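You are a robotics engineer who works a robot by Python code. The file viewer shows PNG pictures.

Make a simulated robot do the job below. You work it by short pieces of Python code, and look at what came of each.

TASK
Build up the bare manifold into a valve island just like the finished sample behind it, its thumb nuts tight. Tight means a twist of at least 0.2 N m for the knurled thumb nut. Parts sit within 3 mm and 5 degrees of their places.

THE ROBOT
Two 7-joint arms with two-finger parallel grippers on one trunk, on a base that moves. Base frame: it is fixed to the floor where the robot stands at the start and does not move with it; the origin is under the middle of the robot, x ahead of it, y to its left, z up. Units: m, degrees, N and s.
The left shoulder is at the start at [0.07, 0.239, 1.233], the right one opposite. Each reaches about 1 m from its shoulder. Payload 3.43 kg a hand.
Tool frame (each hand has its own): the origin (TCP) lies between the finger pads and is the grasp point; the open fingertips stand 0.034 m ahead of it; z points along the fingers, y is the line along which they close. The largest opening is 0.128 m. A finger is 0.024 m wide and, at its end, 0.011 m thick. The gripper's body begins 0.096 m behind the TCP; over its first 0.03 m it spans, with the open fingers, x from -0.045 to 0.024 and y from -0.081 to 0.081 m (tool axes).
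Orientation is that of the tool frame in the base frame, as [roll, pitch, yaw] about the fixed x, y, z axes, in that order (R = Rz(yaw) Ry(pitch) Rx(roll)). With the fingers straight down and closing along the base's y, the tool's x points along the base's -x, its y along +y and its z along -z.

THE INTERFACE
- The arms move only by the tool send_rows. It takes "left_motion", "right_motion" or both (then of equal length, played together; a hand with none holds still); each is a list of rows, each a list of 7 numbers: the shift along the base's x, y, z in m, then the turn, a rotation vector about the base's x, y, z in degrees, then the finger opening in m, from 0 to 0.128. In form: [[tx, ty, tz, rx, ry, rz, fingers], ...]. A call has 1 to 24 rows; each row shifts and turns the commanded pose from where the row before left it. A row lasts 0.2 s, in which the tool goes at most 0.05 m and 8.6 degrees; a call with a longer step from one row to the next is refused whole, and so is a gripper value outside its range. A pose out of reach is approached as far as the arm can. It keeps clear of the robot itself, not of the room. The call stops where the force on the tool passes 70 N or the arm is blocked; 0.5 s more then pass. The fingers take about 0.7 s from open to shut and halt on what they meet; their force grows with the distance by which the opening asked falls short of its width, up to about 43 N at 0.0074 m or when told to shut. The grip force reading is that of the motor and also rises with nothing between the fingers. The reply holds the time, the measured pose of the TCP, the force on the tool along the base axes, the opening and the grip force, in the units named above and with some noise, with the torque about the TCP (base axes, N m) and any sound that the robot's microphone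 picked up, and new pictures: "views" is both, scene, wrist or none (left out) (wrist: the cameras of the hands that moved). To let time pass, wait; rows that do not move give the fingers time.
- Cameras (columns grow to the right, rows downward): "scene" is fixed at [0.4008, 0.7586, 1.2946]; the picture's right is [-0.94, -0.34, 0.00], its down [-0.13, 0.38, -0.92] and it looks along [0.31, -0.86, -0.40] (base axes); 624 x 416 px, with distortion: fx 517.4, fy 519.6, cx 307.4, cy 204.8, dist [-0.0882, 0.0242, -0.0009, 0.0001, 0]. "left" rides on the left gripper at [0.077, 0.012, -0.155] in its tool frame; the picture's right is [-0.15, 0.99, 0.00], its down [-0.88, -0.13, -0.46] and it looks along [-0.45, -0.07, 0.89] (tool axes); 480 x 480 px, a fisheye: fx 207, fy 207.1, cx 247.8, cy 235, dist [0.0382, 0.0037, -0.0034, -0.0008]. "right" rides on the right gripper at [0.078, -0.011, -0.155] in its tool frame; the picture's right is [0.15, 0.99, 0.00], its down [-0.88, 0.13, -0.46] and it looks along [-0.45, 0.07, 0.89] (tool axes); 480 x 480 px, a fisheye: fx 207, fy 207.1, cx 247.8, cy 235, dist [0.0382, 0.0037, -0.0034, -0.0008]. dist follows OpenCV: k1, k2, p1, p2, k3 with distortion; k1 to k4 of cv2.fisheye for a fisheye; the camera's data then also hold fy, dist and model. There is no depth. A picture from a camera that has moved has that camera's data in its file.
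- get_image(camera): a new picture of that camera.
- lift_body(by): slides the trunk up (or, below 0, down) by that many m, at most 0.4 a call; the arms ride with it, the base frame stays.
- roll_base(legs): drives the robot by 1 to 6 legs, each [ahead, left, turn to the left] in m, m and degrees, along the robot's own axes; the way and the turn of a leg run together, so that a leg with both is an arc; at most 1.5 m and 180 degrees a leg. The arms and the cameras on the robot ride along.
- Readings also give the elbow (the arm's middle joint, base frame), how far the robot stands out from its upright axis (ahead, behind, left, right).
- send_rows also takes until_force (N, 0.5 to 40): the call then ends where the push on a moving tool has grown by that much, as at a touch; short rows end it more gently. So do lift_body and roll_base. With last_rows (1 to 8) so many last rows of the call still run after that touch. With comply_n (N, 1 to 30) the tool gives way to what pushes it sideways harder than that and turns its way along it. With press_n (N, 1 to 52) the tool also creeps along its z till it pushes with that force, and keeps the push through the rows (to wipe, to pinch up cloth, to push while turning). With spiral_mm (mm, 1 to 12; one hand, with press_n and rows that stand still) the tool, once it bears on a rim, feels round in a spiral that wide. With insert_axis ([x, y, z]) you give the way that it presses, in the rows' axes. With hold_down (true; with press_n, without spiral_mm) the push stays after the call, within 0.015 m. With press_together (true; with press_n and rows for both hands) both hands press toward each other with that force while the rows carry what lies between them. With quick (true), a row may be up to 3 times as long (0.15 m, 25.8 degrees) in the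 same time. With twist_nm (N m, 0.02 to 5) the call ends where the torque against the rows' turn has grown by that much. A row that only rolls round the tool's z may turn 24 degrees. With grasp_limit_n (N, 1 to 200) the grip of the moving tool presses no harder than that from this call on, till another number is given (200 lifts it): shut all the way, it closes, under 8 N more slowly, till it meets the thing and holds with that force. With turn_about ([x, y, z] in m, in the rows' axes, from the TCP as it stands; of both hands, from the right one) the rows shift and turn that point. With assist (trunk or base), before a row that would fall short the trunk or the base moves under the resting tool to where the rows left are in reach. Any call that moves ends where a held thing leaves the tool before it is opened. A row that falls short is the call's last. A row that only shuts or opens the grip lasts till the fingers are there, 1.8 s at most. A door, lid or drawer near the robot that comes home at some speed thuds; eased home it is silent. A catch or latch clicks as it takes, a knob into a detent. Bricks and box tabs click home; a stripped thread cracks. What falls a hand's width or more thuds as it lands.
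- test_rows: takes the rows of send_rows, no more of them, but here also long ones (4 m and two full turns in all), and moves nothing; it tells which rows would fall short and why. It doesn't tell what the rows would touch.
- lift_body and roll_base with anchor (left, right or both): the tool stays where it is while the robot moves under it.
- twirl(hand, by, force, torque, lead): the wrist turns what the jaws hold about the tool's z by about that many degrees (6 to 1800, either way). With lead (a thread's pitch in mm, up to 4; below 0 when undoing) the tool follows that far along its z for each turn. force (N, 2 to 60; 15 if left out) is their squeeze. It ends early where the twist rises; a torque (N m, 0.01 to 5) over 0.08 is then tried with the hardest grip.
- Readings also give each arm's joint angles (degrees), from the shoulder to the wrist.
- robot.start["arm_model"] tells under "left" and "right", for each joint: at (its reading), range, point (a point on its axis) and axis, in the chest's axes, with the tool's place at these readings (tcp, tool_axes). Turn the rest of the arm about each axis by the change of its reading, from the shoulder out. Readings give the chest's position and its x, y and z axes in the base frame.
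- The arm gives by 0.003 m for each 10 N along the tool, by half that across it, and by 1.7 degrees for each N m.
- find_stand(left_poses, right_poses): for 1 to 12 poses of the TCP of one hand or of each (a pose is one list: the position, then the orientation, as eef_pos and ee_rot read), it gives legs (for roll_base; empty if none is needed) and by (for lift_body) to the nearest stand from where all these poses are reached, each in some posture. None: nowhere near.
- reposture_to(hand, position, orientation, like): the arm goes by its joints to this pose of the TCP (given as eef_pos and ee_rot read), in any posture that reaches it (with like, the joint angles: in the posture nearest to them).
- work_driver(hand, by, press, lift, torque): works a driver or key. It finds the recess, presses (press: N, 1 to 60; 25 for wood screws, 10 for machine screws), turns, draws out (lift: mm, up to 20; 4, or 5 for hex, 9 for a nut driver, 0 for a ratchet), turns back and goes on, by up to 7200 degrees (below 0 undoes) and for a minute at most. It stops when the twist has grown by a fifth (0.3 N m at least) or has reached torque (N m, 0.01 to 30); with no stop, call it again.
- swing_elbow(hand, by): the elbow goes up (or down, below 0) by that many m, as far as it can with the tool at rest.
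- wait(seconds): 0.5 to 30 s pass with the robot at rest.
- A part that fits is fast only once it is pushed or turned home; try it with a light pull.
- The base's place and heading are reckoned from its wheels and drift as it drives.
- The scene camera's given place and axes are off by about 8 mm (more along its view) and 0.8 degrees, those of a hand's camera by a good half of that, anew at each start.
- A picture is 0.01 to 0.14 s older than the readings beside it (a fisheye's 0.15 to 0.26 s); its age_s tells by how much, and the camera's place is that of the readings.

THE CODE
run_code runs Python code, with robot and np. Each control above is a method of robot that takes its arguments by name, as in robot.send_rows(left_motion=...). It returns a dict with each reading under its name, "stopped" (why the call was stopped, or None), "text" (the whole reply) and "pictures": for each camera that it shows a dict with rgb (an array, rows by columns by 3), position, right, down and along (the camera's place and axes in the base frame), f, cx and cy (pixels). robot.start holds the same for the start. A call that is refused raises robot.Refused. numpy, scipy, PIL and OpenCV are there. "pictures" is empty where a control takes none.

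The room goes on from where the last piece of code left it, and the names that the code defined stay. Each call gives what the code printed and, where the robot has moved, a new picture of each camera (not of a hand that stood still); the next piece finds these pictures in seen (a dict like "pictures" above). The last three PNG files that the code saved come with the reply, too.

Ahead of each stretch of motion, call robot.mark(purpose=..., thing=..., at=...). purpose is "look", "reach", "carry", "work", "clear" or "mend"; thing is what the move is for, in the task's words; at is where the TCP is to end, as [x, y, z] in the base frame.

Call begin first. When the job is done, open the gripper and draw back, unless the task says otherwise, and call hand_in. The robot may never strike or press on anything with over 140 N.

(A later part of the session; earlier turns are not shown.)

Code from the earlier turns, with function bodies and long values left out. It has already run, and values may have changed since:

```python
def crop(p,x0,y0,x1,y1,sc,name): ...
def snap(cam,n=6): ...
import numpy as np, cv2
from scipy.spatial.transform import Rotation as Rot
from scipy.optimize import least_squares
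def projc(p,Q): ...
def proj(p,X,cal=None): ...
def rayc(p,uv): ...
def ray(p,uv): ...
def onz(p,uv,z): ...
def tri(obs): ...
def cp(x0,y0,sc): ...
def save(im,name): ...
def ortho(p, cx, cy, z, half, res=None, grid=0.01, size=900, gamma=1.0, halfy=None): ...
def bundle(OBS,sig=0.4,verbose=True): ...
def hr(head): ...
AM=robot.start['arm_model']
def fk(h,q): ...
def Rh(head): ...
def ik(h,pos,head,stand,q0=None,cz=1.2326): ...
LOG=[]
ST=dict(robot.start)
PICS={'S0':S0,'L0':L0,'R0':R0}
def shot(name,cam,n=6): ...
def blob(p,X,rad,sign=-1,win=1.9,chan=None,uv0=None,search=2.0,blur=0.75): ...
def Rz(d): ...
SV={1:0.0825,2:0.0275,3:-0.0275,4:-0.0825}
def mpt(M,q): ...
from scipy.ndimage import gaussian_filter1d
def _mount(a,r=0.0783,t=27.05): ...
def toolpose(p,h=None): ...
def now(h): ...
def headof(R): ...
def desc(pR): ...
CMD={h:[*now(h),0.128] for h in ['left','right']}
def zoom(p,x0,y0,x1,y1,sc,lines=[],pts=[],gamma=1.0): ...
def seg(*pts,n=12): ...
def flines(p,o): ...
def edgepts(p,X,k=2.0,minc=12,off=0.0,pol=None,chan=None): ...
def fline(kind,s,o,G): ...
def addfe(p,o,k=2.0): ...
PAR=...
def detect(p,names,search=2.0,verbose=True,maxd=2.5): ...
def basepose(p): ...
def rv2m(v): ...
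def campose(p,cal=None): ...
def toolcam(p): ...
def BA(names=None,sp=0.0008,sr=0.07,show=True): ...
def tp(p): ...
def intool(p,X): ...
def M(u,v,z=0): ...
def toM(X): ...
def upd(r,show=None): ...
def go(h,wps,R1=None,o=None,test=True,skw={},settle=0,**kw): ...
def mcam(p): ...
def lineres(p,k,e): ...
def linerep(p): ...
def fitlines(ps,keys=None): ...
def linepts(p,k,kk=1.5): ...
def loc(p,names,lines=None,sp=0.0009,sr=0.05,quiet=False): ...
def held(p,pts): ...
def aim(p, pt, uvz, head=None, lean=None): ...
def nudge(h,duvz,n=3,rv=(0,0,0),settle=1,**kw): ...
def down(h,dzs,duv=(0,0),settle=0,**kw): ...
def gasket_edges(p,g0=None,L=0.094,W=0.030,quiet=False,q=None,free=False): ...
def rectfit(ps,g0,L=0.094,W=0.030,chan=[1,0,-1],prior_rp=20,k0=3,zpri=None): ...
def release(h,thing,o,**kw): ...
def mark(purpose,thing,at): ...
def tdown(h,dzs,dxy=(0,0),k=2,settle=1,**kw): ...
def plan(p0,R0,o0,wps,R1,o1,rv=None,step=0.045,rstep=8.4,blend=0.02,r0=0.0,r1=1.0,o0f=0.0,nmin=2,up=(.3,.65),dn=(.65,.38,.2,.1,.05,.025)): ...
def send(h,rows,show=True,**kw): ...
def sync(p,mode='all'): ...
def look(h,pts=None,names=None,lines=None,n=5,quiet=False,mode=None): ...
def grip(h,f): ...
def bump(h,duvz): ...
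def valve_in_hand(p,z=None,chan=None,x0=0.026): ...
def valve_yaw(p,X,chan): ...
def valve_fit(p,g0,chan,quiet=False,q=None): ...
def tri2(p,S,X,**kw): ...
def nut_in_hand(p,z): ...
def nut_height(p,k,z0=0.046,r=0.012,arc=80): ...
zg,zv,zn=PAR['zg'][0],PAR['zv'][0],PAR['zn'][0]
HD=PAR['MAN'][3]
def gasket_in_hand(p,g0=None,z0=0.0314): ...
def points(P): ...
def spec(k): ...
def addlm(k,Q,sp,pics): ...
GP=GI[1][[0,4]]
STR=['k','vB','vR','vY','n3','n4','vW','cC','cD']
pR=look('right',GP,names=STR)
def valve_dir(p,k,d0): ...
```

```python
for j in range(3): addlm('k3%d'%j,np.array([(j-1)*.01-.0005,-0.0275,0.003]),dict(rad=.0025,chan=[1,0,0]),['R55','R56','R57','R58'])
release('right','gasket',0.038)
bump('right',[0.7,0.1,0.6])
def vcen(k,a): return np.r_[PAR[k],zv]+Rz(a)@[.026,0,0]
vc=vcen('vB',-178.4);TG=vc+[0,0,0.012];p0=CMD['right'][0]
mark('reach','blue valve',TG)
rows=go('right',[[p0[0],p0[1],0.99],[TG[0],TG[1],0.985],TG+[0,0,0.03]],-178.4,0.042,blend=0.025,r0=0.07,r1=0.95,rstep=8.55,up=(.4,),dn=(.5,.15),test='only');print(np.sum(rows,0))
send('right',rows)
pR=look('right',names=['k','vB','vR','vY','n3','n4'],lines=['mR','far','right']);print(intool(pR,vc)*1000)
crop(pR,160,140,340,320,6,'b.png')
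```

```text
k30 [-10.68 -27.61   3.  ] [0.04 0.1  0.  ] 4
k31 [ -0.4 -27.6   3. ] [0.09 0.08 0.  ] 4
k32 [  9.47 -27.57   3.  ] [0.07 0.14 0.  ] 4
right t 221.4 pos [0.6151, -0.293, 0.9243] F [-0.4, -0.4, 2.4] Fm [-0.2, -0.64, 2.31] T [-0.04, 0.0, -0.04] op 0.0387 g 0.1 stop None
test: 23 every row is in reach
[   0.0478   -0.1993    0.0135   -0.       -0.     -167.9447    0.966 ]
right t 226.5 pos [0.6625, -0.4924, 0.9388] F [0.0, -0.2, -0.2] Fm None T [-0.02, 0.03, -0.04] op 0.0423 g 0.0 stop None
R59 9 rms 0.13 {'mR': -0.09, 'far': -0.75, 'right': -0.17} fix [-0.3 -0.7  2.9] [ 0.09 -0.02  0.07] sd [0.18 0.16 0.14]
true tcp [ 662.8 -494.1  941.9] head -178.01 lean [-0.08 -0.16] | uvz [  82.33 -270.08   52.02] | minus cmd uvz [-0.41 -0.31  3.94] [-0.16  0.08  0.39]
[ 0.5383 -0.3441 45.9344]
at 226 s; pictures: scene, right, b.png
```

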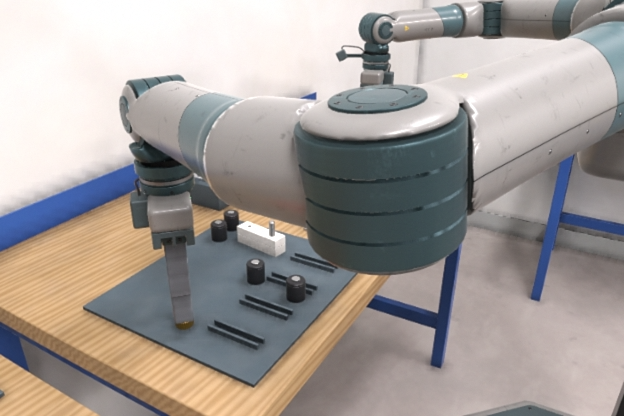

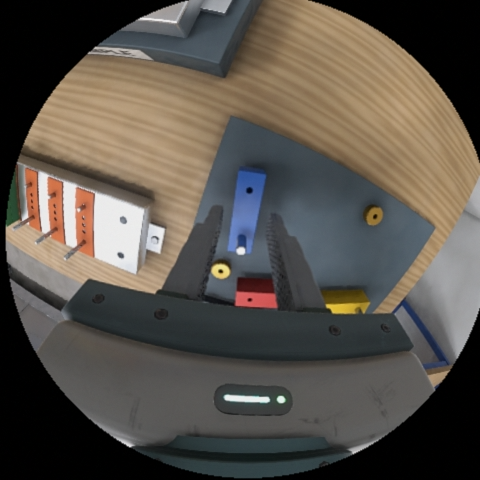

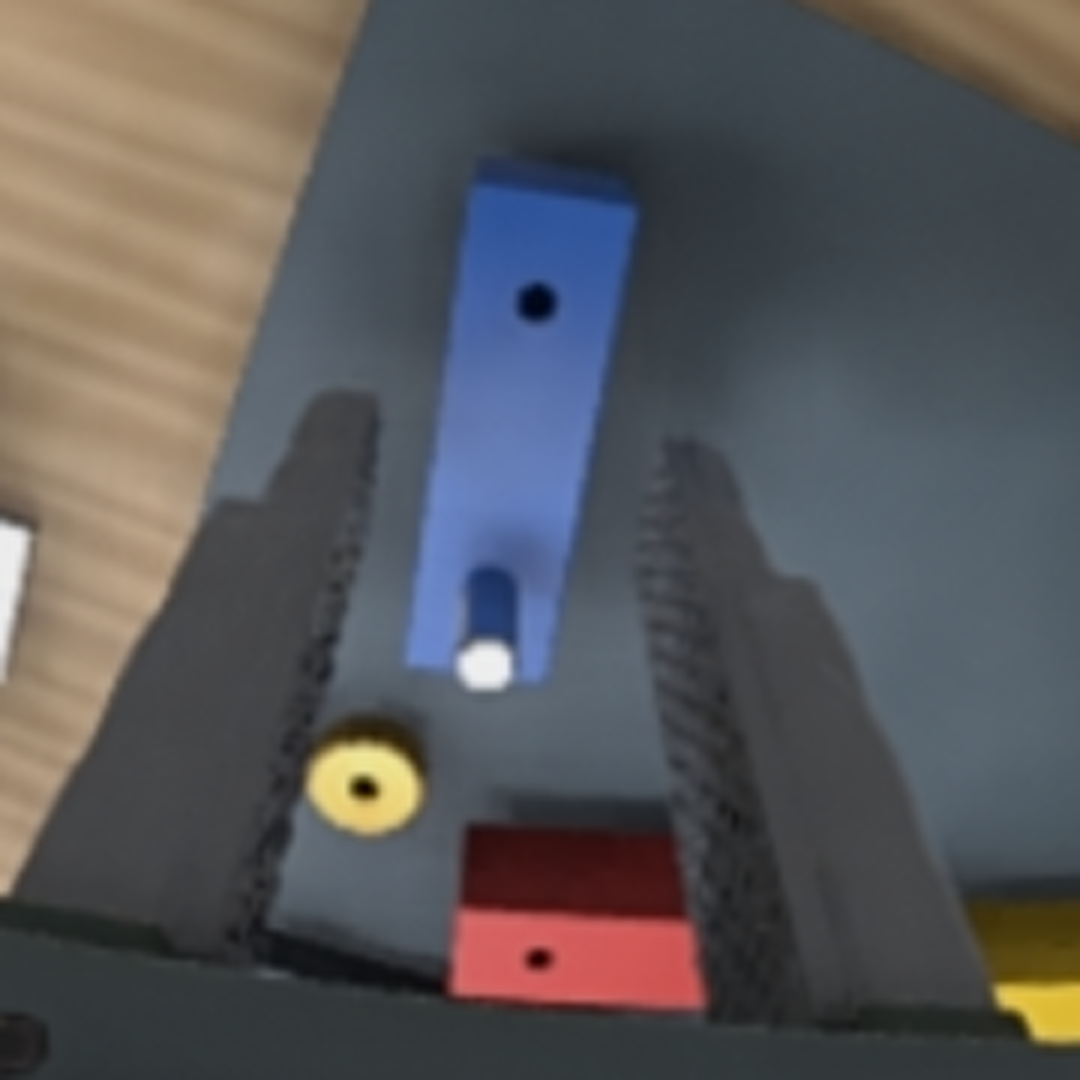

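```python
tdown('right',[5,9,9,5.5,2.5,1],(0.0,0.0),settle=0)
grip('right',22)
pR=look('right',names=['k','vR','vY','n3','n4'],lines=['mR'])
VH=valve_in_hand(pR,chan=[0,.3,.7]);valve_yaw(pR,VH,[-.5,-.5,1]);RG=tp(pR)[1];print('up in tool',np.degrees(RG[2,:2]));valve_fit(pR,[VH[0]-.026,0,VH[2],0,0,0],[-.5,-.5,1])
assert 0.024<ST['right_opening']<0.027
dn_=-RG[2];dn_=np.array([dn_[0],0,1]);VP=np.array([VH+.03*dn_,VH+.03*dn_+[-.052,0,.052*dn_[0]]]);VP[:,1]=-0.00015
T,R1_=aim(pR,VP[0],[-0.026,SV[2],0.053],head=HD-0.25);p0=CMD['right'][0]
mark('carry','blue valve',T-[0,0,0.05])
rows=go('right',[[p0[0],p0[1],0.995],[T[0],T[1],1.01],T],R1_,blend=0.025,r0=0.03,r1=0.93,rstep=8.55,up=(.3,),dn=(.55,.25,.08),test='only');print(np.sum(rows,0))
send('right',rows)
STR=['k3','vR','vY','n3','n4','vW','cC','cD']
pR=look('right',VP,names=STR);valve_in_hand(pR,VH[2],chan=[0,.3,.7]);valve_fit(pR,[VH[0]-.026,0,VH[2],0,0,0],[-.5,-.5,1])
crop(pR,160,140,340,320,6,'b.png')
```

```text
right t 228.0 pos [0.6629, -0.4933, 0.9043] F [-0.5, 0.5, 0.1] Fm None T [0.01, 0.0, -0.02] op 0.0423 g 0.1 stop None
right t 229.3 pos [0.6624, -0.4933, 0.9045] F [-0.8, 0.8, 1.1] Fm [-0.25, -0.19, 0.24] T [0.0, 0.14, -0.02] op 0.0258 g 21.1 stop None
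R60 7 rms 0.15 {'mR': -0.26} fix [ 1.2  0.7 -0.1] [ 0.15  0.01 -0.03] sd [0.17 0.22 0.15]
true tcp [ 662.4 -494.   906.2] head -178.09 lean [-0.16 -0.21] | uvz [  81.91 -270.06   16.36] | minus cmd uvz [-0.83 -0.29  0.28] [-0.21  0.16  0.31]
valve hole in hand [25.93  0.06 10.2 ] rad 3.13 amp 79 err 6.2
  side -1 32 y at stud -13.16 at dowel -13.33
  side 1 32 y at stud 13.08 at dowel 13.01
up in tool [-0.1669  0.2005]
valve [ 0.13 -0.06 10.01] rpy [0.02 0.55 0.11] sd [0.16 0.08 0.41 0.2  0.25 0.16] hole px [249.46 202.26] tube px [239.59 274.71] tube res [0.39 1.5 ] bottom [[26.42, -0.02, 39.76], [-25.58, -0.12, 40.26]]
test: 24 every row is in reach
[ -0.0274   0.3074   0.0771  -0.      -0.     167.6947   0.    ]
right t 232.7 pos [0.6482, -0.3289, 1.002] F [0.3, 0.0, 0.1] Fm None T [0.04, -0.03, -0.02] op 0.0054 g 0.0 stop stopped in row 14 (right hand): the held thing left the tool; the commanded pose is now the measured one
R61 5 rms 0.07 {'far': -0.16, 'near': -0.22, 'right': -0.27, 'mR': 0.11, 'mRn': -0.02, 'tab': 0.09} fix [-0.4 -0.5  0.4] [0.01 0.01 0.01] sd [0.22 0.21 0.2 ]
held [[25.43, -87.06, 73.26], [50.12, -132.83, 73.28]]
true tcp [ 648.1 -328.4 1003.4] head -72.11 lean [ 0.22 -0.13] | uvz [  37.74 -109.82  113.55] | minus cmd uvz [ 0.13 -2.23  0.24] [-0.13 -0.23 -1.07]
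valve hole in hand [13.97 27.32 10.2 ] rad 2.65 amp 12 err 5.2
Traceback (most recent call last):
  File "code78", line 13, in <module>
    pR=look('right',VP,names=STR);valve_in_hand(pR,VH[2],chan=[0,.3,.7]);valve_fit(pR,[VH[0]-.026,0,VH[2],0,0,0],[-.5,-.5,1])
                                                                         ~~~~~~~~~^^^^^^^^^^^^^^^^^^^^^^^^^^^^^^^^^^^^^^^^^^^
  File "code49", line 17, in valve_fit
    s=least_squares(f,g,x_scale=[.001]*3+[1]*3,method='lm');g=s.x
ValueError: Method 'lm' doesn't work when the number of residuals is less than the number of variables.
at 233 s; pictures: scene, right
```

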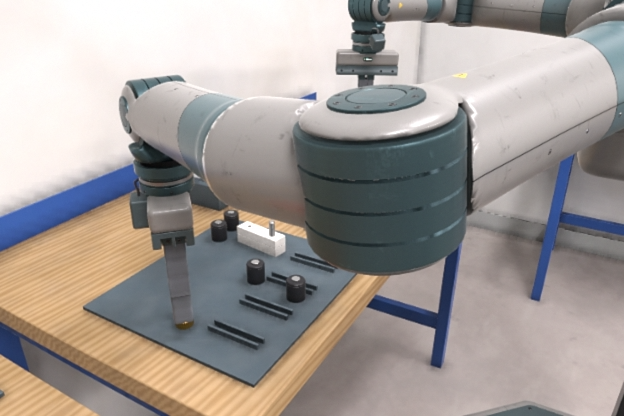

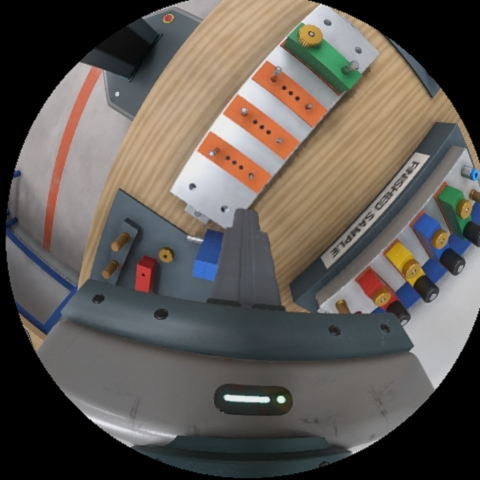

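```python
print(LOG[-1]['text'])
sync(pR,'all');mark('mend','blue valve',CMD['right'][0])
send('right',[[0,0,0,0,0,0,0.06]])
R61=pR;pR=look('right',names=STR,mode='all');R62=pR
crop(R61,130,170,290,320,7,'a.png');crop(R62,130,170,290,320,7,'b.png')
save(np.hstack([ortho(mcam(q),0.04,-0.23,0.0,0.08,size=700,grid=0.01) for q in (R61,R62)]),'c.png')
```

```text
t: 232.7
left_eef_pos: [0.7407, 0.2904, 0.9225]
left_ee_rot: [-179.8, -0.2, -144.9]
left_wrist_force: [-0.1, -0.5, -0.2]
left_ft_torque: [0.03, 0.0, -0.01]
left_opening: 0.0354
left_grasp_force: 0.0
left_joint angles: [71.4, 72.1, -76.5, 99.3, -96.2, 86.4, -107.4]
left_elbow: [0.4488, 0.4682, 1.1866]
right_eef_pos: [0.6482, -0.3289, 1.002]
right_ee_rot: [179.8, 0.1, 107.9]
right_wrist_force: [0.3, 0.0, 0.1]
right_ft_torque: [0.04, -0.03, -0.02]
right_opening: 0.0054
right_grasp_force: 0.0
right_joint angles: [90.2, 30.7, -88.4, 107.3, -89.7, 91.4, -42.0]
right_elbow: [0.4755, -0.6224, 1.2341]
right joints allow a turn about the tool's z of: [210.0, -130.0]
trunk travel left (down, up): [-0.709, 0.231]
robot x, y, heading: [0.105, -0.1142, -10.6]
stands out: [0.639, 0.299, 0.712, 0.495]
chest position: [0.113, -0.1148, 1.2289]
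chest axes: [[0.9825, -0.1865, -0.0038], [0.1865, 0.9825, -0.0013], [0.004, 0.0006, 1.0]]
stopped in row 14 (right hand): the held thing left the tool; the commanded pose is now the measured one
true tcp [ 648.1 -328.4 1003.4] head -72.11 lean [ 0.22 -0.13] | uvz [  37.74 -109.82  113.55] | minus cmd uvz [ 0.13 -2.23  0.24] [-0.13 -0.23 -1.07]
right t 233.9 pos [0.6486, -0.3291, 1.0023] F [0.4, 0.3, 0.2] Fm [0.2, -0.13, 0.12] T [0.03, 0.01, -0.01] op 0.06 g 0.0 stop None
R62 4 rms 0.13 {'far': -0.09, 'near': -0.2, 'right': -0.23, 'mR': 0.08, 'mRn': -0.08, 'tab': 0.06} fix [-0.4  0.3  0.5] [0.   0.   0.08] sd [0.23 0.22 0.21]
true tcp [ 647.7 -328.6 1003.6] head -72.10 lean [ 0.21 -0.17] | uvz [  37.37 -110.03  113.73] | minus cmd uvz [-0.37 -0.21  0.18] [-0.04  0.01  0.01]
at 234 s; pictures: scene, right, a.png, b.png, c.png
```

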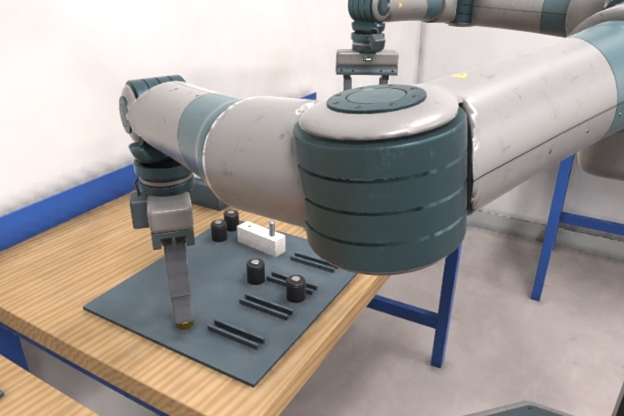

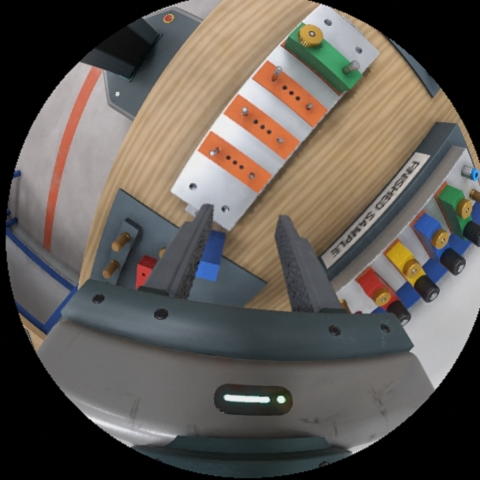

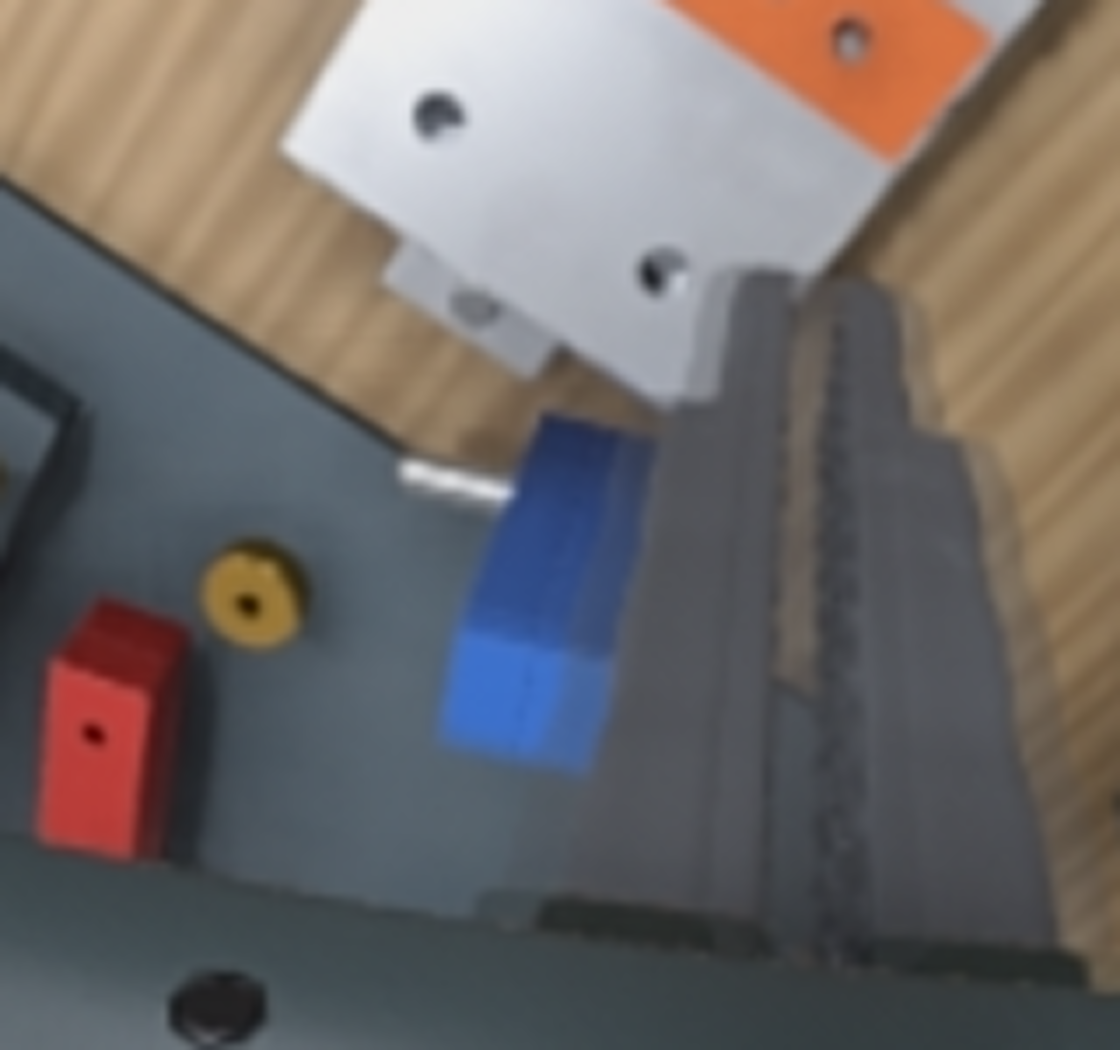

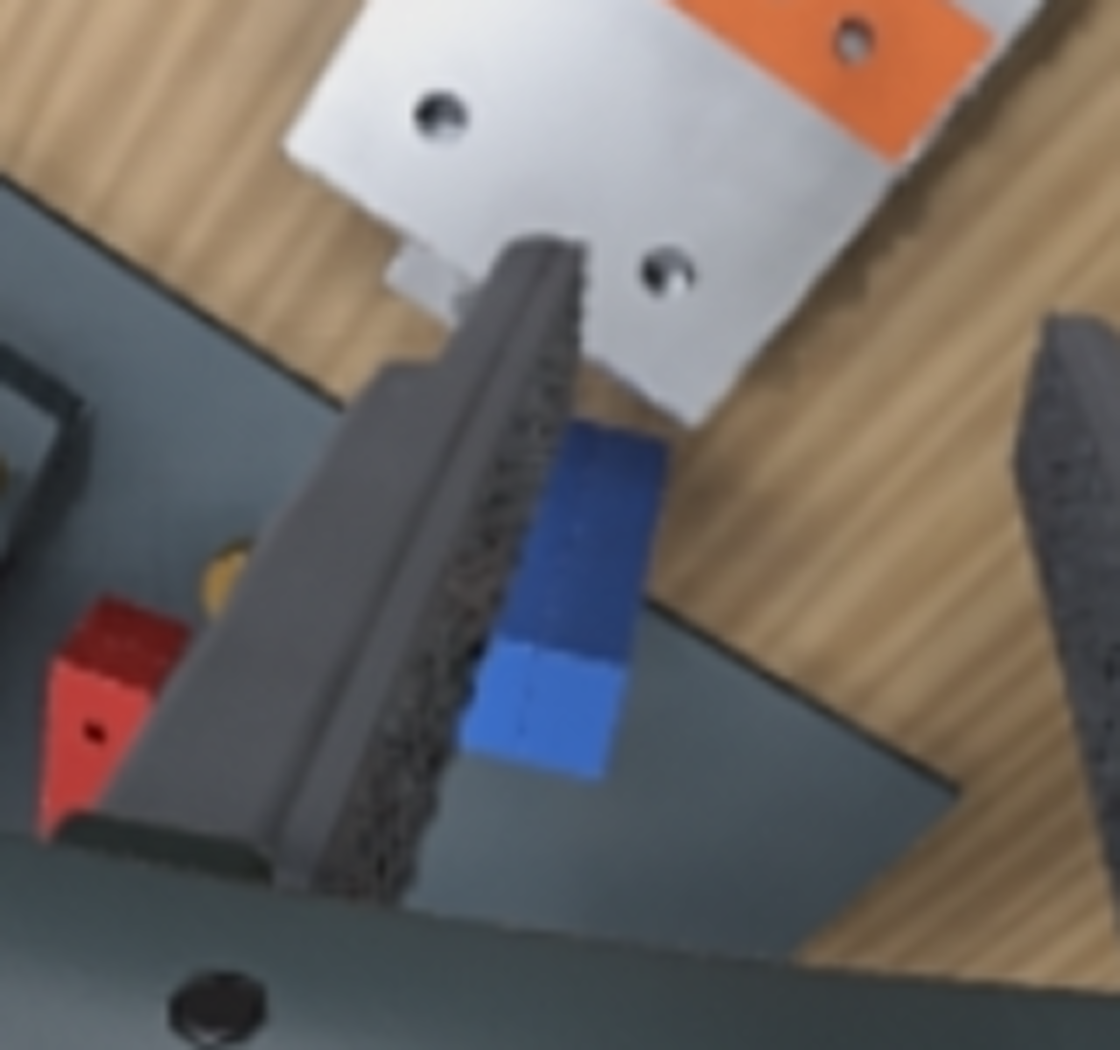

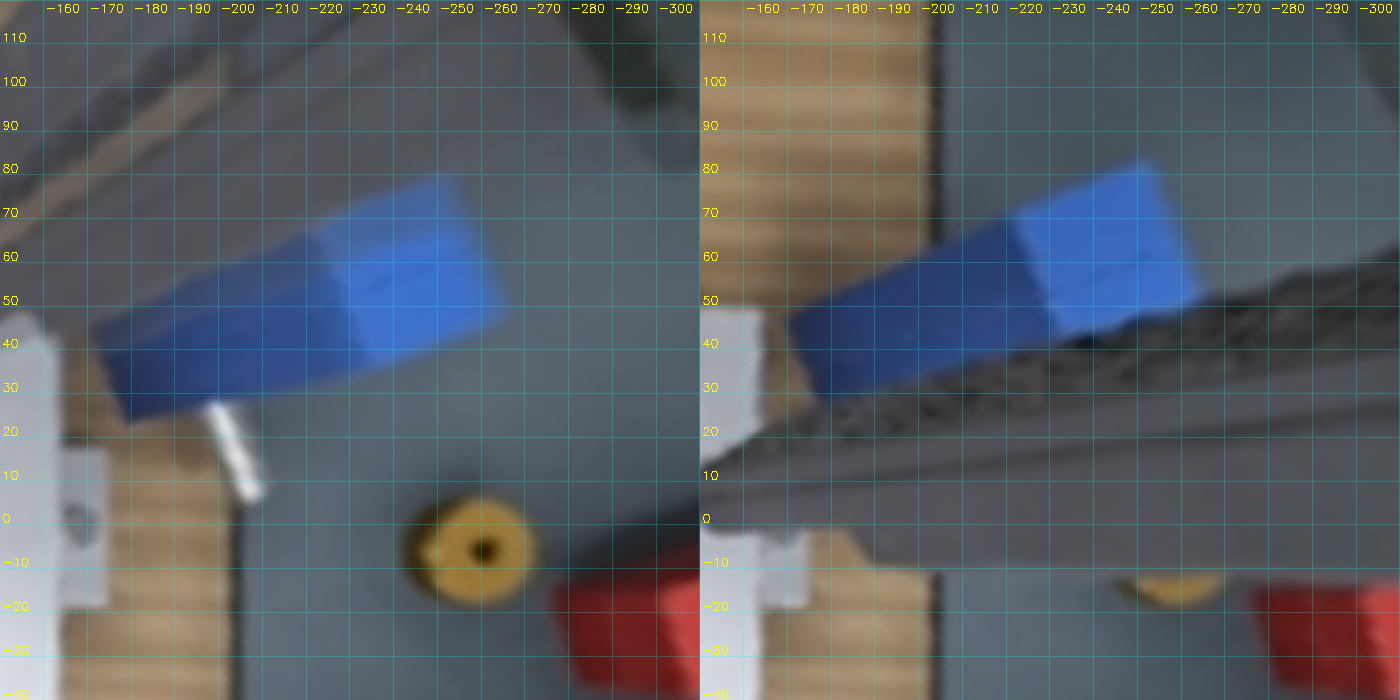

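```python
q=mcam(R62);c7=cp(130,170,7);q1=mcam(R61)
for z in (0.058,0.060):
    print(z,[np.round(onz(a,c7(*uv),z)[:2]*1000,1) for a,uv in [(q,(628,664)),(q,(604,779)),(q1,(440,740)),(q1,(462,624))]])
for z in (-0.030,-0.028):
    print(z,[np.round(onz(a,c7(*uv),z)[:2]*1000,1) for a,uv in [(q,(667,443)),(q1,(546,413))]])
save(np.hstack([ortho(a,0.05,-0.2,0.059,0.04,size=700,grid=0.005) for a in (q1,q)]),'a.png')
save(np.hstack([ortho(a,0.05,-0.2,-0.029,0.04,size=700,grid=0.005) for a in (q1,q)]),'b.png')
```

```text
0.058 [array([  53.1, -181.8]), array([  63.6, -206.1]), array([  35.5, -216.9]), array([  26.2, -192.2])]
0.06 [array([  52.5, -180.5]), array([  62.9, -204.5]), array([  35.1, -215.3]), array([  25.8, -190.8])]
-0.03 [array([  53.1, -184.1]), array([  27.3, -194. ])]
-0.028 [array([  52.6, -183.2]), array([  27.1, -193. ])]
at 234 s; pictures: a.png, b.png
```

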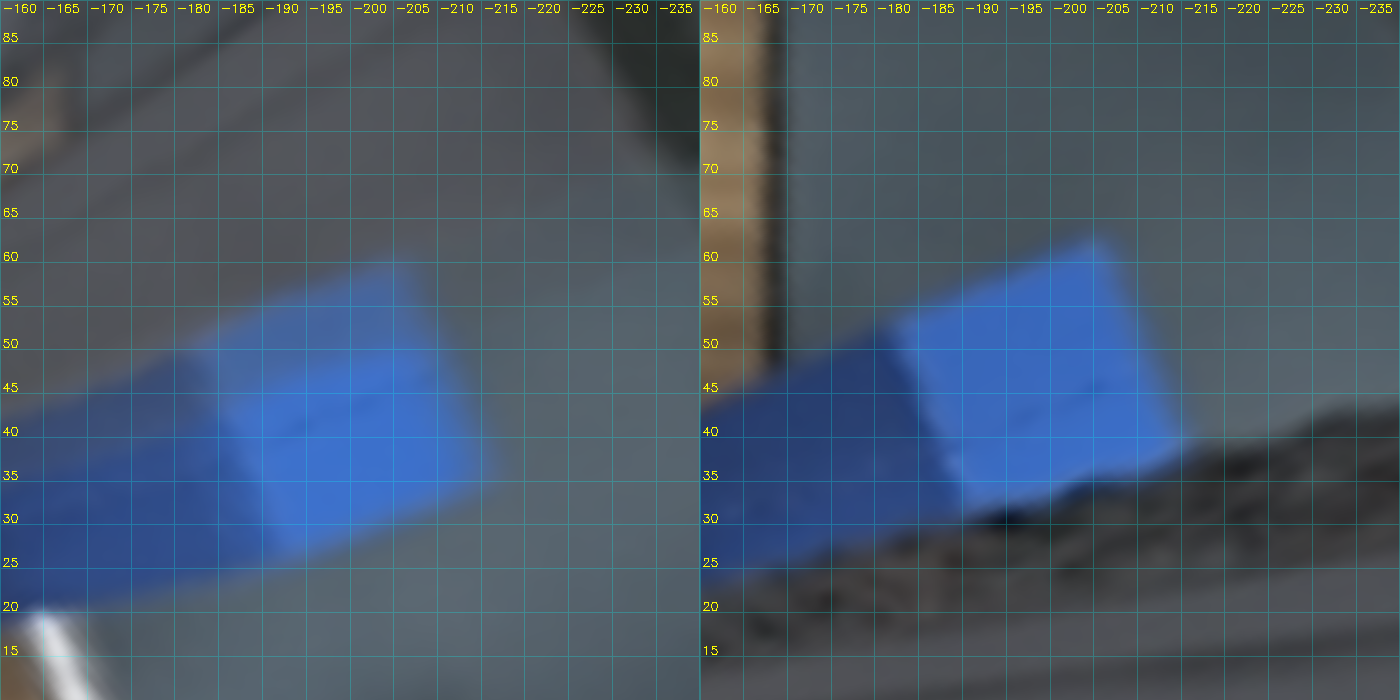

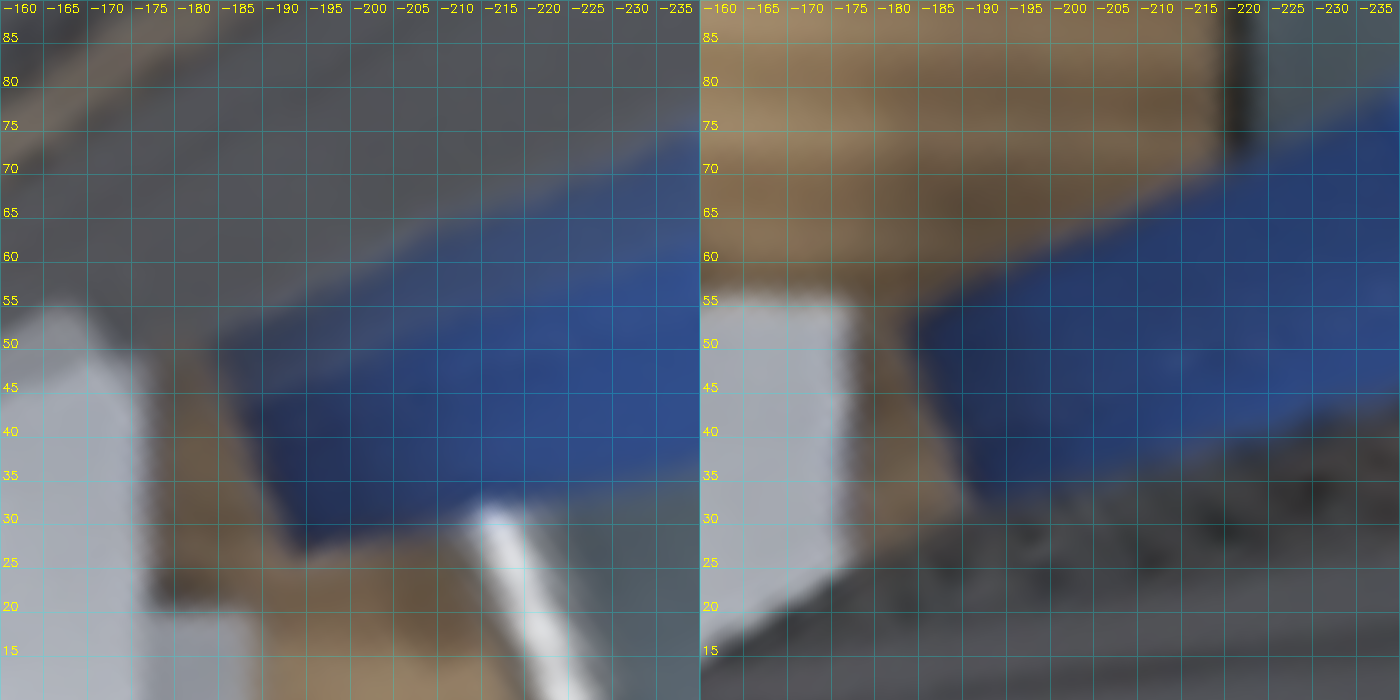

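```python
Fd=Rz(HD+21.2)@[1,0,0];Z=np.array([0,0,1.])
def toolR(a,n):
    z=(a-n)/2**.5;x=(a+n)/2**.5;return np.stack([x,np.cross(z,x),z],1)
Rpick=toolR(-Z,-Fd);Ud=Rz(HD)@[1,0,0];Rplace=toolR(Ud,Z)
VO=M(0.0308,-0.205,0.0165);TGp=VO+0.018*Z-0.006*Fd
rows=go('right',[TGp-0.035*Fd+0.078*Z,TGp-0.032*Rpick[:,2]],Rpick,0.042,blend=0.02,r1=0.7,rstep=8.4,dn=(.6,.3,.12,.05),test='only');print(np.round(rows,3))
def ikR(h,pos,R,q0):
    C=np.array(ST['chest axes']).T;p=C.T@(np.array(pos)-ST['chest position']);R=C.T@R;rg=np.array(AM[h]['range']);q0=np.clip(q0,rg[:,0]+.1,rg[:,1]-.1)
    def f(q):
        a,b,_=fk(h,q);return np.r_[(a-p)*1000,np.degrees(Rot.from_matrix(b@R.T).as_rotvec())*3,(q-q0)*0.01]
    r=least_squares(f,q0,bounds=(rg[:,0],rg[:,1]));return r.x,np.linalg.norm(r.fun[:6]),C@fk(h,r.x)[2][3]+ST['chest position']
def simrows(h,rows,p,R,q,every=3):
    for i,w in enumerate(rows):
        p=p+w[:3];R=Rot.from_rotvec(w[3:6],degrees=True).as_matrix()@R;q,e,el=ikR(h,p,R,q)
        if i%every==0 or i==len(rows)-1: print(i,np.round(q),round(e,1),el)
    return p,R,q
p_,R_,q_=simrows('right',np.array(rows),*CMD['right'][:2],np.array(ST['right_joint angles']))
rv=np.degrees(Rot.from_matrix(Rplace@Rpick.T).as_rotvec());ang=np.linalg.norm(rv);print(rv,ang,rv@Rpick[:,2])
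if rv@Rpick[:,2]<0: rv=rv/ang*(ang-360)
TP=M(-0.018,SV[2],0.09)
rows2=plan(TGp,Rpick,0,[TGp+0.10*Z,TP+0.045*Z,TP],Rplace,0,rv=rv,r0=0.12,r1=0.9,rstep=8.55);print(len(rows2))
simrows('right',np.array(rows2),TGp,Rpick,q_)
big=[list(np.sum(np.array(rows)[:,:6],0))+[0.04],list(0.032*Rpick[:,2])+[0,0,0,0.04]]+[list(np.sum(np.array(rows2[i:i+2])[:,:6],0))+[0.03] for i in range(0,len(rows2),2)]+[[0,0,-0.052,0,0,0,0.03]]
print(robot.test_rows(right_motion=[[float(x) for x in r] for r in big])['text'])
```

```text
test: 17 every row is in reach
[[-0.002 -0.003 -0.    -0.635 -1.062  1.986  0.042]
 [-0.004 -0.006 -0.    -1.375 -2.301  4.303  0.042]
 [-0.006 -0.009 -0.    -2.115 -3.54   6.62   0.042]
 [-0.006 -0.009 -0.    -2.115 -3.54   6.62   0.042]
 [-0.006 -0.009 -0.    -2.115 -3.54   6.62   0.042]
 [-0.006 -0.009 -0.    -2.115 -3.54   6.62   0.042]
 [-0.006 -0.009 -0.    -2.115 -3.54   6.62   0.042]
 [-0.006 -0.009 -0.    -2.115 -3.54   6.62   0.042]
 [-0.006 -0.009 -0.    -2.115 -3.54   6.62   0.042]
 [-0.006 -0.009 -0.    -2.115 -3.54   6.62   0.042]
 [-0.005 -0.009 -0.    -2.115 -3.54   6.62   0.042]
 [-0.004 -0.007 -0.002 -2.115 -3.54   6.62   0.042]
 [-0.001 -0.005 -0.01  -1.832 -3.065  5.731  0.042]
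 [ 0.005  0.    -0.025 -0.    -0.     0.     0.042]
 [ 0.003  0.001 -0.012 -0.    -0.     0.     0.042]
 [ 0.001  0.    -0.005 -0.    -0.     0.     0.042]
 [ 0.     0.    -0.002 -0.    -0.     0.     0.042]]
0 [ 90.  31. -89. 108. -91.  91. -44.] 0.0 [ 0.4738 -0.6221  1.2325]
3 [  92.   35.  -91.  119. -101.   90.  -55.] 0.0 [ 0.4524 -0.6478  1.2394]
6 [  92.   42.  -95.  131. -115.   86.  -68.] 0.0 [ 0.4159 -0.6839  1.2401]
9 [  91.   52.  -99.  140. -131.   78.  -86.] 0.0 [ 0.3581 -0.7268  1.2323]
12 [  88.   63. -104.  143. -147.   63. -105.] 0.0 [ 0.2859 -0.7622  1.2159]
15 [  83.   61. -106.  140. -154.   61. -104.] 0.0 [ 0.2949 -0.7571  1.1922]
16 [  83.   61. -106.  140. -154.   61. -104.] 0.0 [ 0.2953 -0.7568  1.191 ]
[-117.7093   -0.2974  115.701 ] 165.05234995212697 -163.62589140706103
31
0 [  82.   58. -106.  136. -154.   60. -104.] 0.0 [ 0.3125 -0.7489  1.1867]
3 [  85.   60. -100.  140. -147.   63.  -91.] 0.0 [ 0.3032 -0.7546  1.204 ]
6 [  82.   59.  -92.  142. -147.   69.  -66.] 0.0 [ 0.3104 -0.7506  1.1946]
9 [  76.   51.  -86.  144. -151.   81.  -39.] 2.6 [ 0.3561 -0.7212  1.1595]
12 [  72.   41.  -82.  144. -154.   95.  -13.] 5.5 [ 0.4078 -0.6747  1.1277]
15 [  68.   31.  -79.  144. -157.  107.   11.] 0.0 [ 0.4474 -0.6186  1.0915]
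18 [  70.   23.  -82.  141. -155.  115.   40.] 0.0 [ 0.4862 -0.5653  1.0965]
21 [  79.   16.  -89.  136. -146.  115.   77.] 0.0 [ 0.5235 -0.5211  1.1516]
24 [  81.   10.  -90.  132. -140.  115.  105.] 0.0 [ 0.5389 -0.4831  1.1625]
27 [  78.   10.  -93.  130. -144.  113.  109.] 0.0 [ 0.5346 -0.4811  1.1377]
30 [  77.   10.  -93.  130. -145.  113.  109.] 0.0 [ 0.5334 -0.4815  1.1332]
right hand would fall short: row 7, 8, 9, 10 (row 7: joint 4 at its end (1 is at the shoulder); short by 0.009 m and 6.0 degrees; another posture of the arm reaches the last pose; with assist the robot looks for a place from which the rows are in reach)
at 234 s; pictures: scene
```

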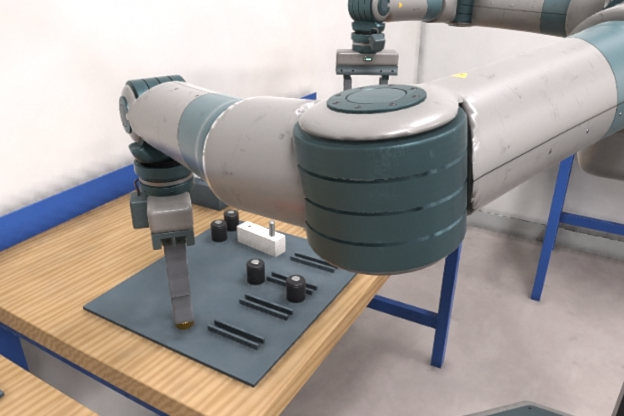

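```python
def planR(p0,wps,Rf,o,step=0.045,rstep=8.5,blend=0.02,r0=0.,r1=1.,up=(.3,.65),dn=(.65,.38,.2,.1,.05,.025)):
    pts=np.array([p0]+list(wps),float);sg=np.linalg.norm(np.diff(pts,axis=0),axis=1)+1e-9;s=np.r_[0,np.cumsum(sg)];L=s[-1]
    ss=np.linspace(0,L,801);Pp=np.stack([np.interp(ss,s,pts[:,i]) for i in range(3)],1)
    E=np.r_[2*Pp[0]-Pp[:0:-1],Pp,2*Pp[-1]-Pp[-2::-1]];Pp=gaussian_filter1d(E,blend/2/L*800,axis=0)[800:1601]
    fr=np.clip((ss/L-r0)/(r1-r0),0,1);Rs=Rot.from_matrix([Rf(f) for f in fr]);da=np.degrees((Rs[1:]*Rs[:-1].inv()).magnitude())
    dt=np.maximum(np.linalg.norm(np.diff(Pp,axis=0),axis=1)/step,da/rstep)+1e-9;T=np.r_[0,np.cumsum(dt)]
    w=np.r_[up,np.ones(max(0,int(np.ceil(T[-1]-sum(up)-sum(dn))))),dn];tt=np.r_[0,np.cumsum(w)]/w.sum()*T[-1]
    Q=np.stack([np.interp(tt,T,Pp[:,i]) for i in range(3)],1);F=np.interp(tt,T,fr)
    return [list(Q[i+1]-Q[i])+list(np.degrees(Rot.from_matrix(Rf(F[i+1])@Rf(F[i]).T).as_rotvec()))+[o] for i in range(len(w))]
def mkRf(Ra,Rb):
    roll=lambda f:Rz(180*f);dv=Rot.from_matrix(Rb@(Ra@roll(1)).T).as_rotvec()
    return lambda f:Rot.from_rotvec(dv*f).as_matrix()@Ra@roll(f)
rows2=planR(TGp,[TGp+0.095*Z,TP+0.04*Z,TP],mkRf(Rpick,Rplace),0,r0=0.1,r1=0.9,dn=(.6,.3,.12,.05));print(len(rows2))
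simrows('right',np.array(rows2),TGp,Rpick,q_)
big=[list(np.sum(np.array(rows)[:,:6],0))+[0.04],list(0.032*Rpick[:,2])+[0,0,0,0.04]]
def merge(rs,o):
    R=np.eye(3)
    for w in rs: R=Rot.from_rotvec(w[3:6],degrees=True).as_matrix()@R
    return list(np.sum(np.array(rs)[:,:3],0))+list(np.degrees(Rot.from_matrix(R).as_rotvec()))+[o]
big+=[merge(rows2[i:i+2],0.03) for i in range(0,len(rows2),2)]+[[0,0,-0.052,0,0,0,0.03]]
print(robot.test_rows(right_motion=[[float(x) for x in r] for r in big])['text'])
# lowest points of the held valve on that way
cor=np.array([VO+a*(-Z)+n*(-Fd)+s*np.cross(Z,Fd) for a in(-.044,.044) for n in(0,-.03) for s in(-.013,.013)]+[VO-.026*Z-.0255*Fd]);cor=(cor-TGp)@Rpick
p_,R_=TGp.copy(),Rpick.copy()
for i,w in enumerate(np.array(rows2)):
    p_=p_+w[:3];R_=Rot.from_rotvec(w[3:6],degrees=True).as_matrix()@R_;C=toM(p_+cor@R_.T);print(i,np.round(C[np.argmin(C[:,2])]*1000),round(C[:,1].max()*1000))
```

```text
29
0 [  82.   58. -106.  136. -154.   60. -104.] 0.0 [ 0.3125 -0.7489  1.1868]
3 [  85.   59.  -99.  139. -145.   65.  -90.] 0.0 [ 0.3116 -0.7508  1.2037]
6 [  84.   57.  -92.  141. -141.   73.  -66.] 0.0 [ 0.3257 -0.7439  1.2024]
9 [  79.   49.  -87.  142. -142.   84.  -38.] 0.0 [ 0.3714 -0.7143  1.1767]
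12 [  74.   40.  -81.  142. -144.   95.  -11.] 0.0 [ 0.4149 -0.6729  1.1425]
15 [  69.   31.  -76.  141. -146.  106.   13.] 0.0 [ 0.4499 -0.6207  1.1015]
18 [  66.   23.  -73.  139. -149.  115.   37.] 0.0 [ 0.4766 -0.5644  1.0722]
21 [  75.   17.  -83.  135. -145.  115.   73.] 0.0 [ 0.5139 -0.5273  1.1227]
24 [  80.   11.  -89.  132. -141.  115.  106.] 0.0 [ 0.5369 -0.4848  1.1538]
27 [  77.   10.  -93.  130. -146.  114.  108.] 0.0 [ 0.5324 -0.4814  1.1291]
28 [  76.   10.  -93.  130. -146.  114.  108.] 0.0 [ 0.5321 -0.4816  1.1278]
every row is in reach
0 [  36. -217.  -14.] -182
1 [  63. -206.   11.] -182
2 [  61. -205.   23.] -180
3 [  60. -203.   35.] -178
4 [  58. -201.   47.] -176
5 [  57. -197.   58.] -170
6 [  55. -187.   63.] -160
7 [  52. -174.   65.] -145
8 [  50. -159.   66.] -130
9 [  48. -144.   66.] -115
10 [  47. -129.   68.] -101
11 [  46. -114.   69.] -89
12 [  45. -100.   70.] -77
13 [ 44. -86.  72.] -65
14 [ 44. -72.  74.] -53
15 [ 44. -59.  76.] -40
16 [ 44. -46.  78.] -28
17 [ 44. -33.  80.] -17
18 [ 44. -22.  83.] -6
19 [ 45. -10.  85.] 3
20 [45.  1. 87.] 12
21 [45. 11. 89.] 20
22 [45. 21. 91.] 28
23 [44. 31. 92.] 34
24 [44. 37. 90.] 38
25 [-44.  40.  75.] 40
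26 [-44.  40.  62.] 40
27 [-44.  40.  56.] 40
28 [-44.  40.  54.] 40
at 234 s; pictures: scene
```

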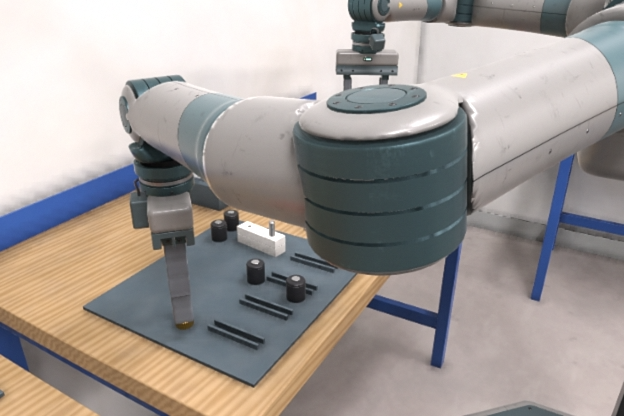

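```python
fp=np.array([[x,s*y,z] for x in np.linspace(-.012,.012,3) for s in(-1,1) for y in(.022,.033) for z in np.linspace(-.05,.034,15)])
Vax=np.stack([Fd,np.cross(Z,Fd),Z],1);VC=VO+0.015*Fd
p_,R_=CMD['right'][0].copy(),CMD['right'][1].copy();dm=[]
for w in np.array(rows):
    p_=p_+w[:3];R_=Rot.from_rotvec(w[3:6],degrees=True).as_matrix()@R_
    dm.append(np.linalg.norm(np.maximum(abs((p_+fp@R_.T-VC)@Vax)-[.015,.013,.044],0),axis=1).min())
print(np.round(np.array(dm)*1000));assert min(dm)>0.008
mark('mend','blue valve',TGp)
send('right',rows+[[0]*6+[0.042]])
pR=look('right',names=['k','n3'],lines=['far','right','mR','near']);print(ST['right_joint angles'],ST['right_elbow'])
print('expected',intool(pR,VO)*1000)
def vlines(p,O,a,n):
    s=np.cross(n,a);P=lambda x,y,z:O+x*a+y*s+z*n
    return [proj(p,seg(P(-.044,-.013,0),P(.044,-.013,0),P(.044,.013,0),P(-.044,.013,0),P(-.044,-.013,0),P(-.044,-.013,-.03),P(-.044,.013,-.03),P(-.044,.013,0)))],[proj(p,P(-.026,0,0)),proj(p,P(.026,0,.0255))]
l_,p_=vlines(pR,VO,-Z,-Fd);save(zoom(pR,160,140,340,320,6,l_,p_),'a.png')
```

```text
[56. 49. 38. 28. 22. 20. 20. 20. 22. 25. 27. 29. 23.  9.  9.  9.  9.]
right t 237.7 pos [0.5969, -0.4266, 0.947] F [-0.4, 0.7, 0.2] Fm None T [0.0, 0.02, 0.0] op 0.0421 g 0.1 stop None
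R63 1 rms 0.21 {'far': -0.39, 'mR': -0.25, 'near': 0.13} fix [-0.1 -1.  -1.1] [-0.03 -0.03  0.04] sd [0.44 0.2  0.41]
true tcp [ 594.9 -427.3  947.2] head 10.93 lean [39.63  7.54] | uvz [   3.4  -216.69   57.35] | minus cmd uvz [-0.71 -1.33  0.23] [-0.12  0.22  0.11]
[82.5, 60.7, -105.2, 140.5, -153.5, 61.9, -103.9] [0.2938, -0.7594, 1.1916]
expected [ 7.624   0.9823 49.973 ]
at 238 s; pictures: scene, right, a.png
```

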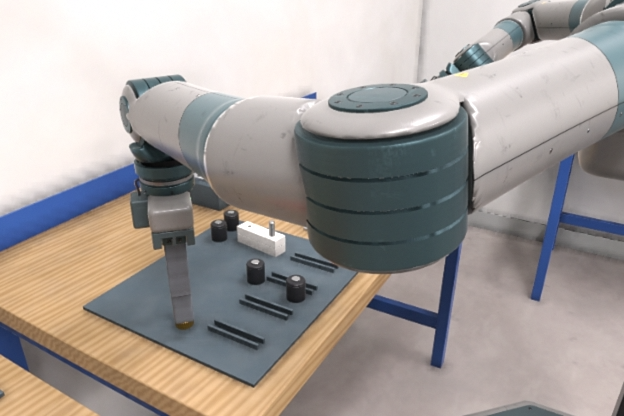

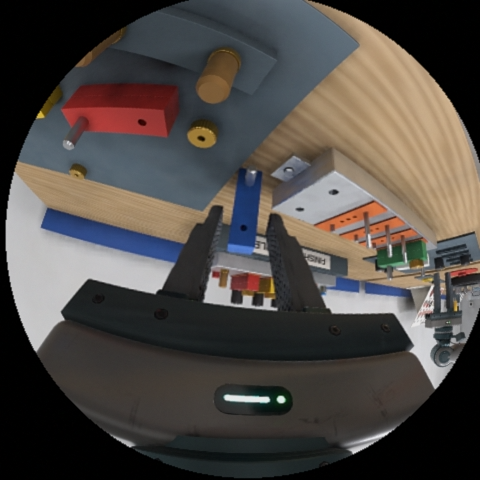

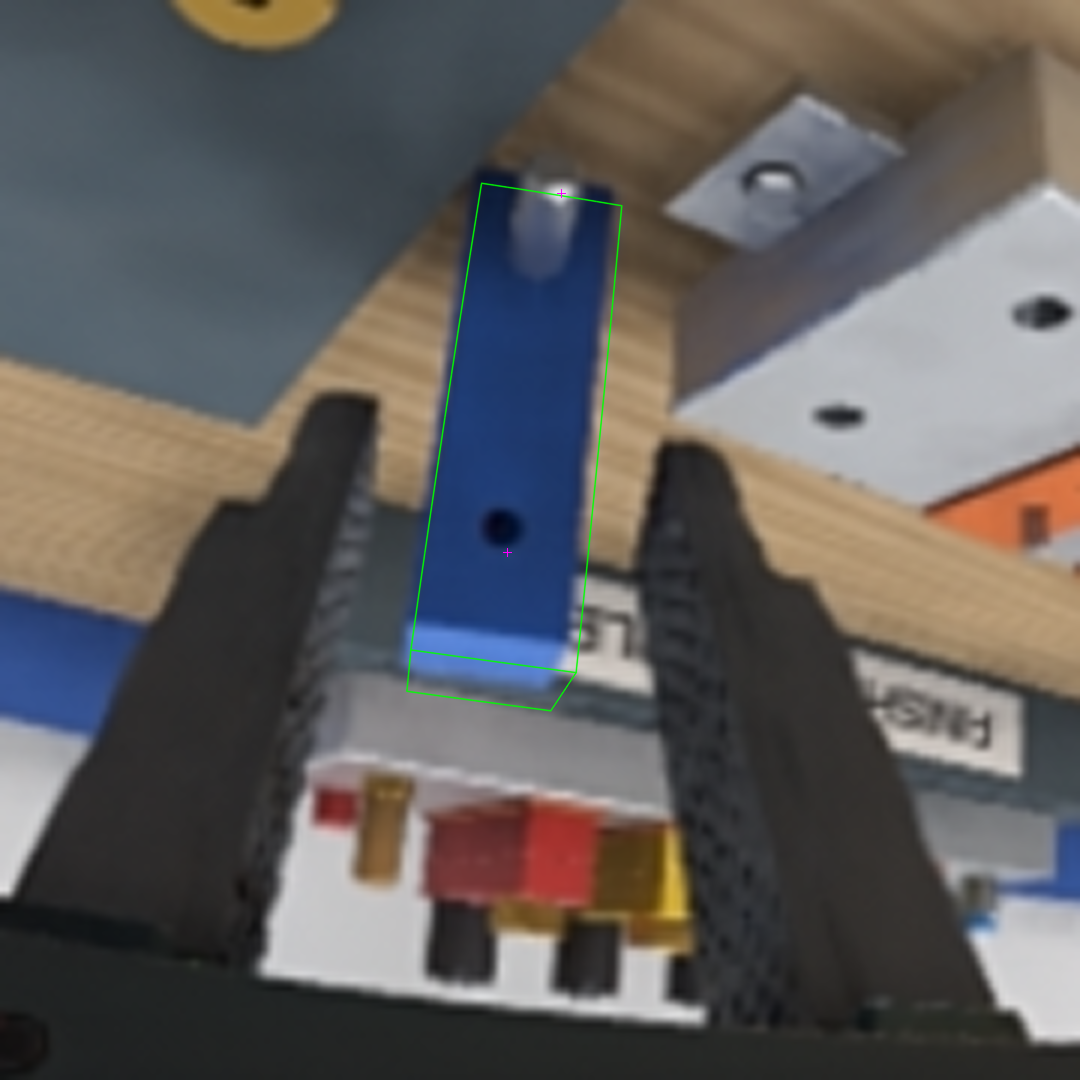

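```python
R63=pR;c6=cp(160,140,6)
bh=blob(R63,VO+0.026*Z,rad=.0032,uv0=c6(502,527),search=1)
def vpt(x,a,s,n):
    F=Rz(HD+x[3])@[1,0,0];return M(*x[:3])-a*Z+s*np.cross(Z,F)-n*F
ob=[(R62,c7(628,664),(-.0437,.0127,-.0297)),(R62,c7(604,779),(-.0437,-.0127,-.0297)),(R61,c7(440,740),(-.0437,-.0127,-.0003)),(R61,c7(462,624),(-.0437,.0127,-.0003)),(R62,c7(667,443),(.0437,.0127,-.0297)),(R61,c7(546,413),(.0437,.0127,-.0003)),
 (R63,c6(502,527),(-.026,0,0)),(R63,c6(407,622),(-.0437,-.0127,0)),(R63,c6(570,641),(-.0437,.0127,0)),(R63,c6(476,166),(.0437,-.0127,0)),(R63,c6(614,188),(.0437,.0127,0))]
s=least_squares(lambda x:np.concatenate([proj(p_,vpt(x,*c))-uv for p_,uv,c in ob]),[.031,-.205,.0165,21.2],x_scale=[.001]*3+[1]);print(s.x,np.round(s.fun,1))
VO=M(*s.x[:3]);Fd=Rz(HD+s.x[3])@[1,0,0];print(intool(R63,VO)*1000)
print([np.round(proj(R63,M(u,-.14,0))-c6(*uv),1) for u,uv in [(.026,(838,416)),(-.026,(1042,313))]])
```

```text
[ 0.0311 -0.2064  0.0124 21.7265] [ 0.   0.4 -0.4 -0.5  0.3 -0.2 -0.2  0.6  0.8 -0.3 -0.3 -0.4 -0.1 -0.   0.1 -0.1 -0.3  0.4  0.3 -0.1  0.  -0.3]
[10.6209 -0.3968 52.7576]
[array([0.6, 1.3]), array([0.7, 1.6])]
at 238 s; pictures: none, as the robot has not moved
```

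```python
tdown('right',[4,7,8,7,5,2.7,1.2,.4],(0.0012,0.0),settle=1)
pR=look('right',names=['n3'],lines=['far','right','mR','near']);R64=pR
l_,p_=vlines(pR,VO,-Z,-Fd);save(zoom(pR,160,140,340,320,6,l_,p_),'a.png');d=intool(pR,VO);print(d*1000)
```

```text
right t 239.8 pos [0.6189, -0.4215, 0.9186] F [0.4, 0.2, 0.5] Fm None T [-0.01, 0.02, -0.01] op 0.0421 g 0.2 stop None
R64 1 rms 0.01 {'far': -0.19, 'mR': -0.23, 'near': 0.33} fix [ 2.5 -0.3 -1.9] [-0.05 -0.02  0.06] sd [0.42 0.16 0.33]
true tcp [ 619.7 -421.8  917.9] head 11.00 lean [39.59  7.56] | uvz [  26.82 -206.8    28.05] | minus cmd uvz [ 0.23 -0.17 -3.27] [-0.15  0.27  0.17]
[ 8.0233 -1.1317 14.0635]
at 240 s; pictures: scene, right, a.png
```

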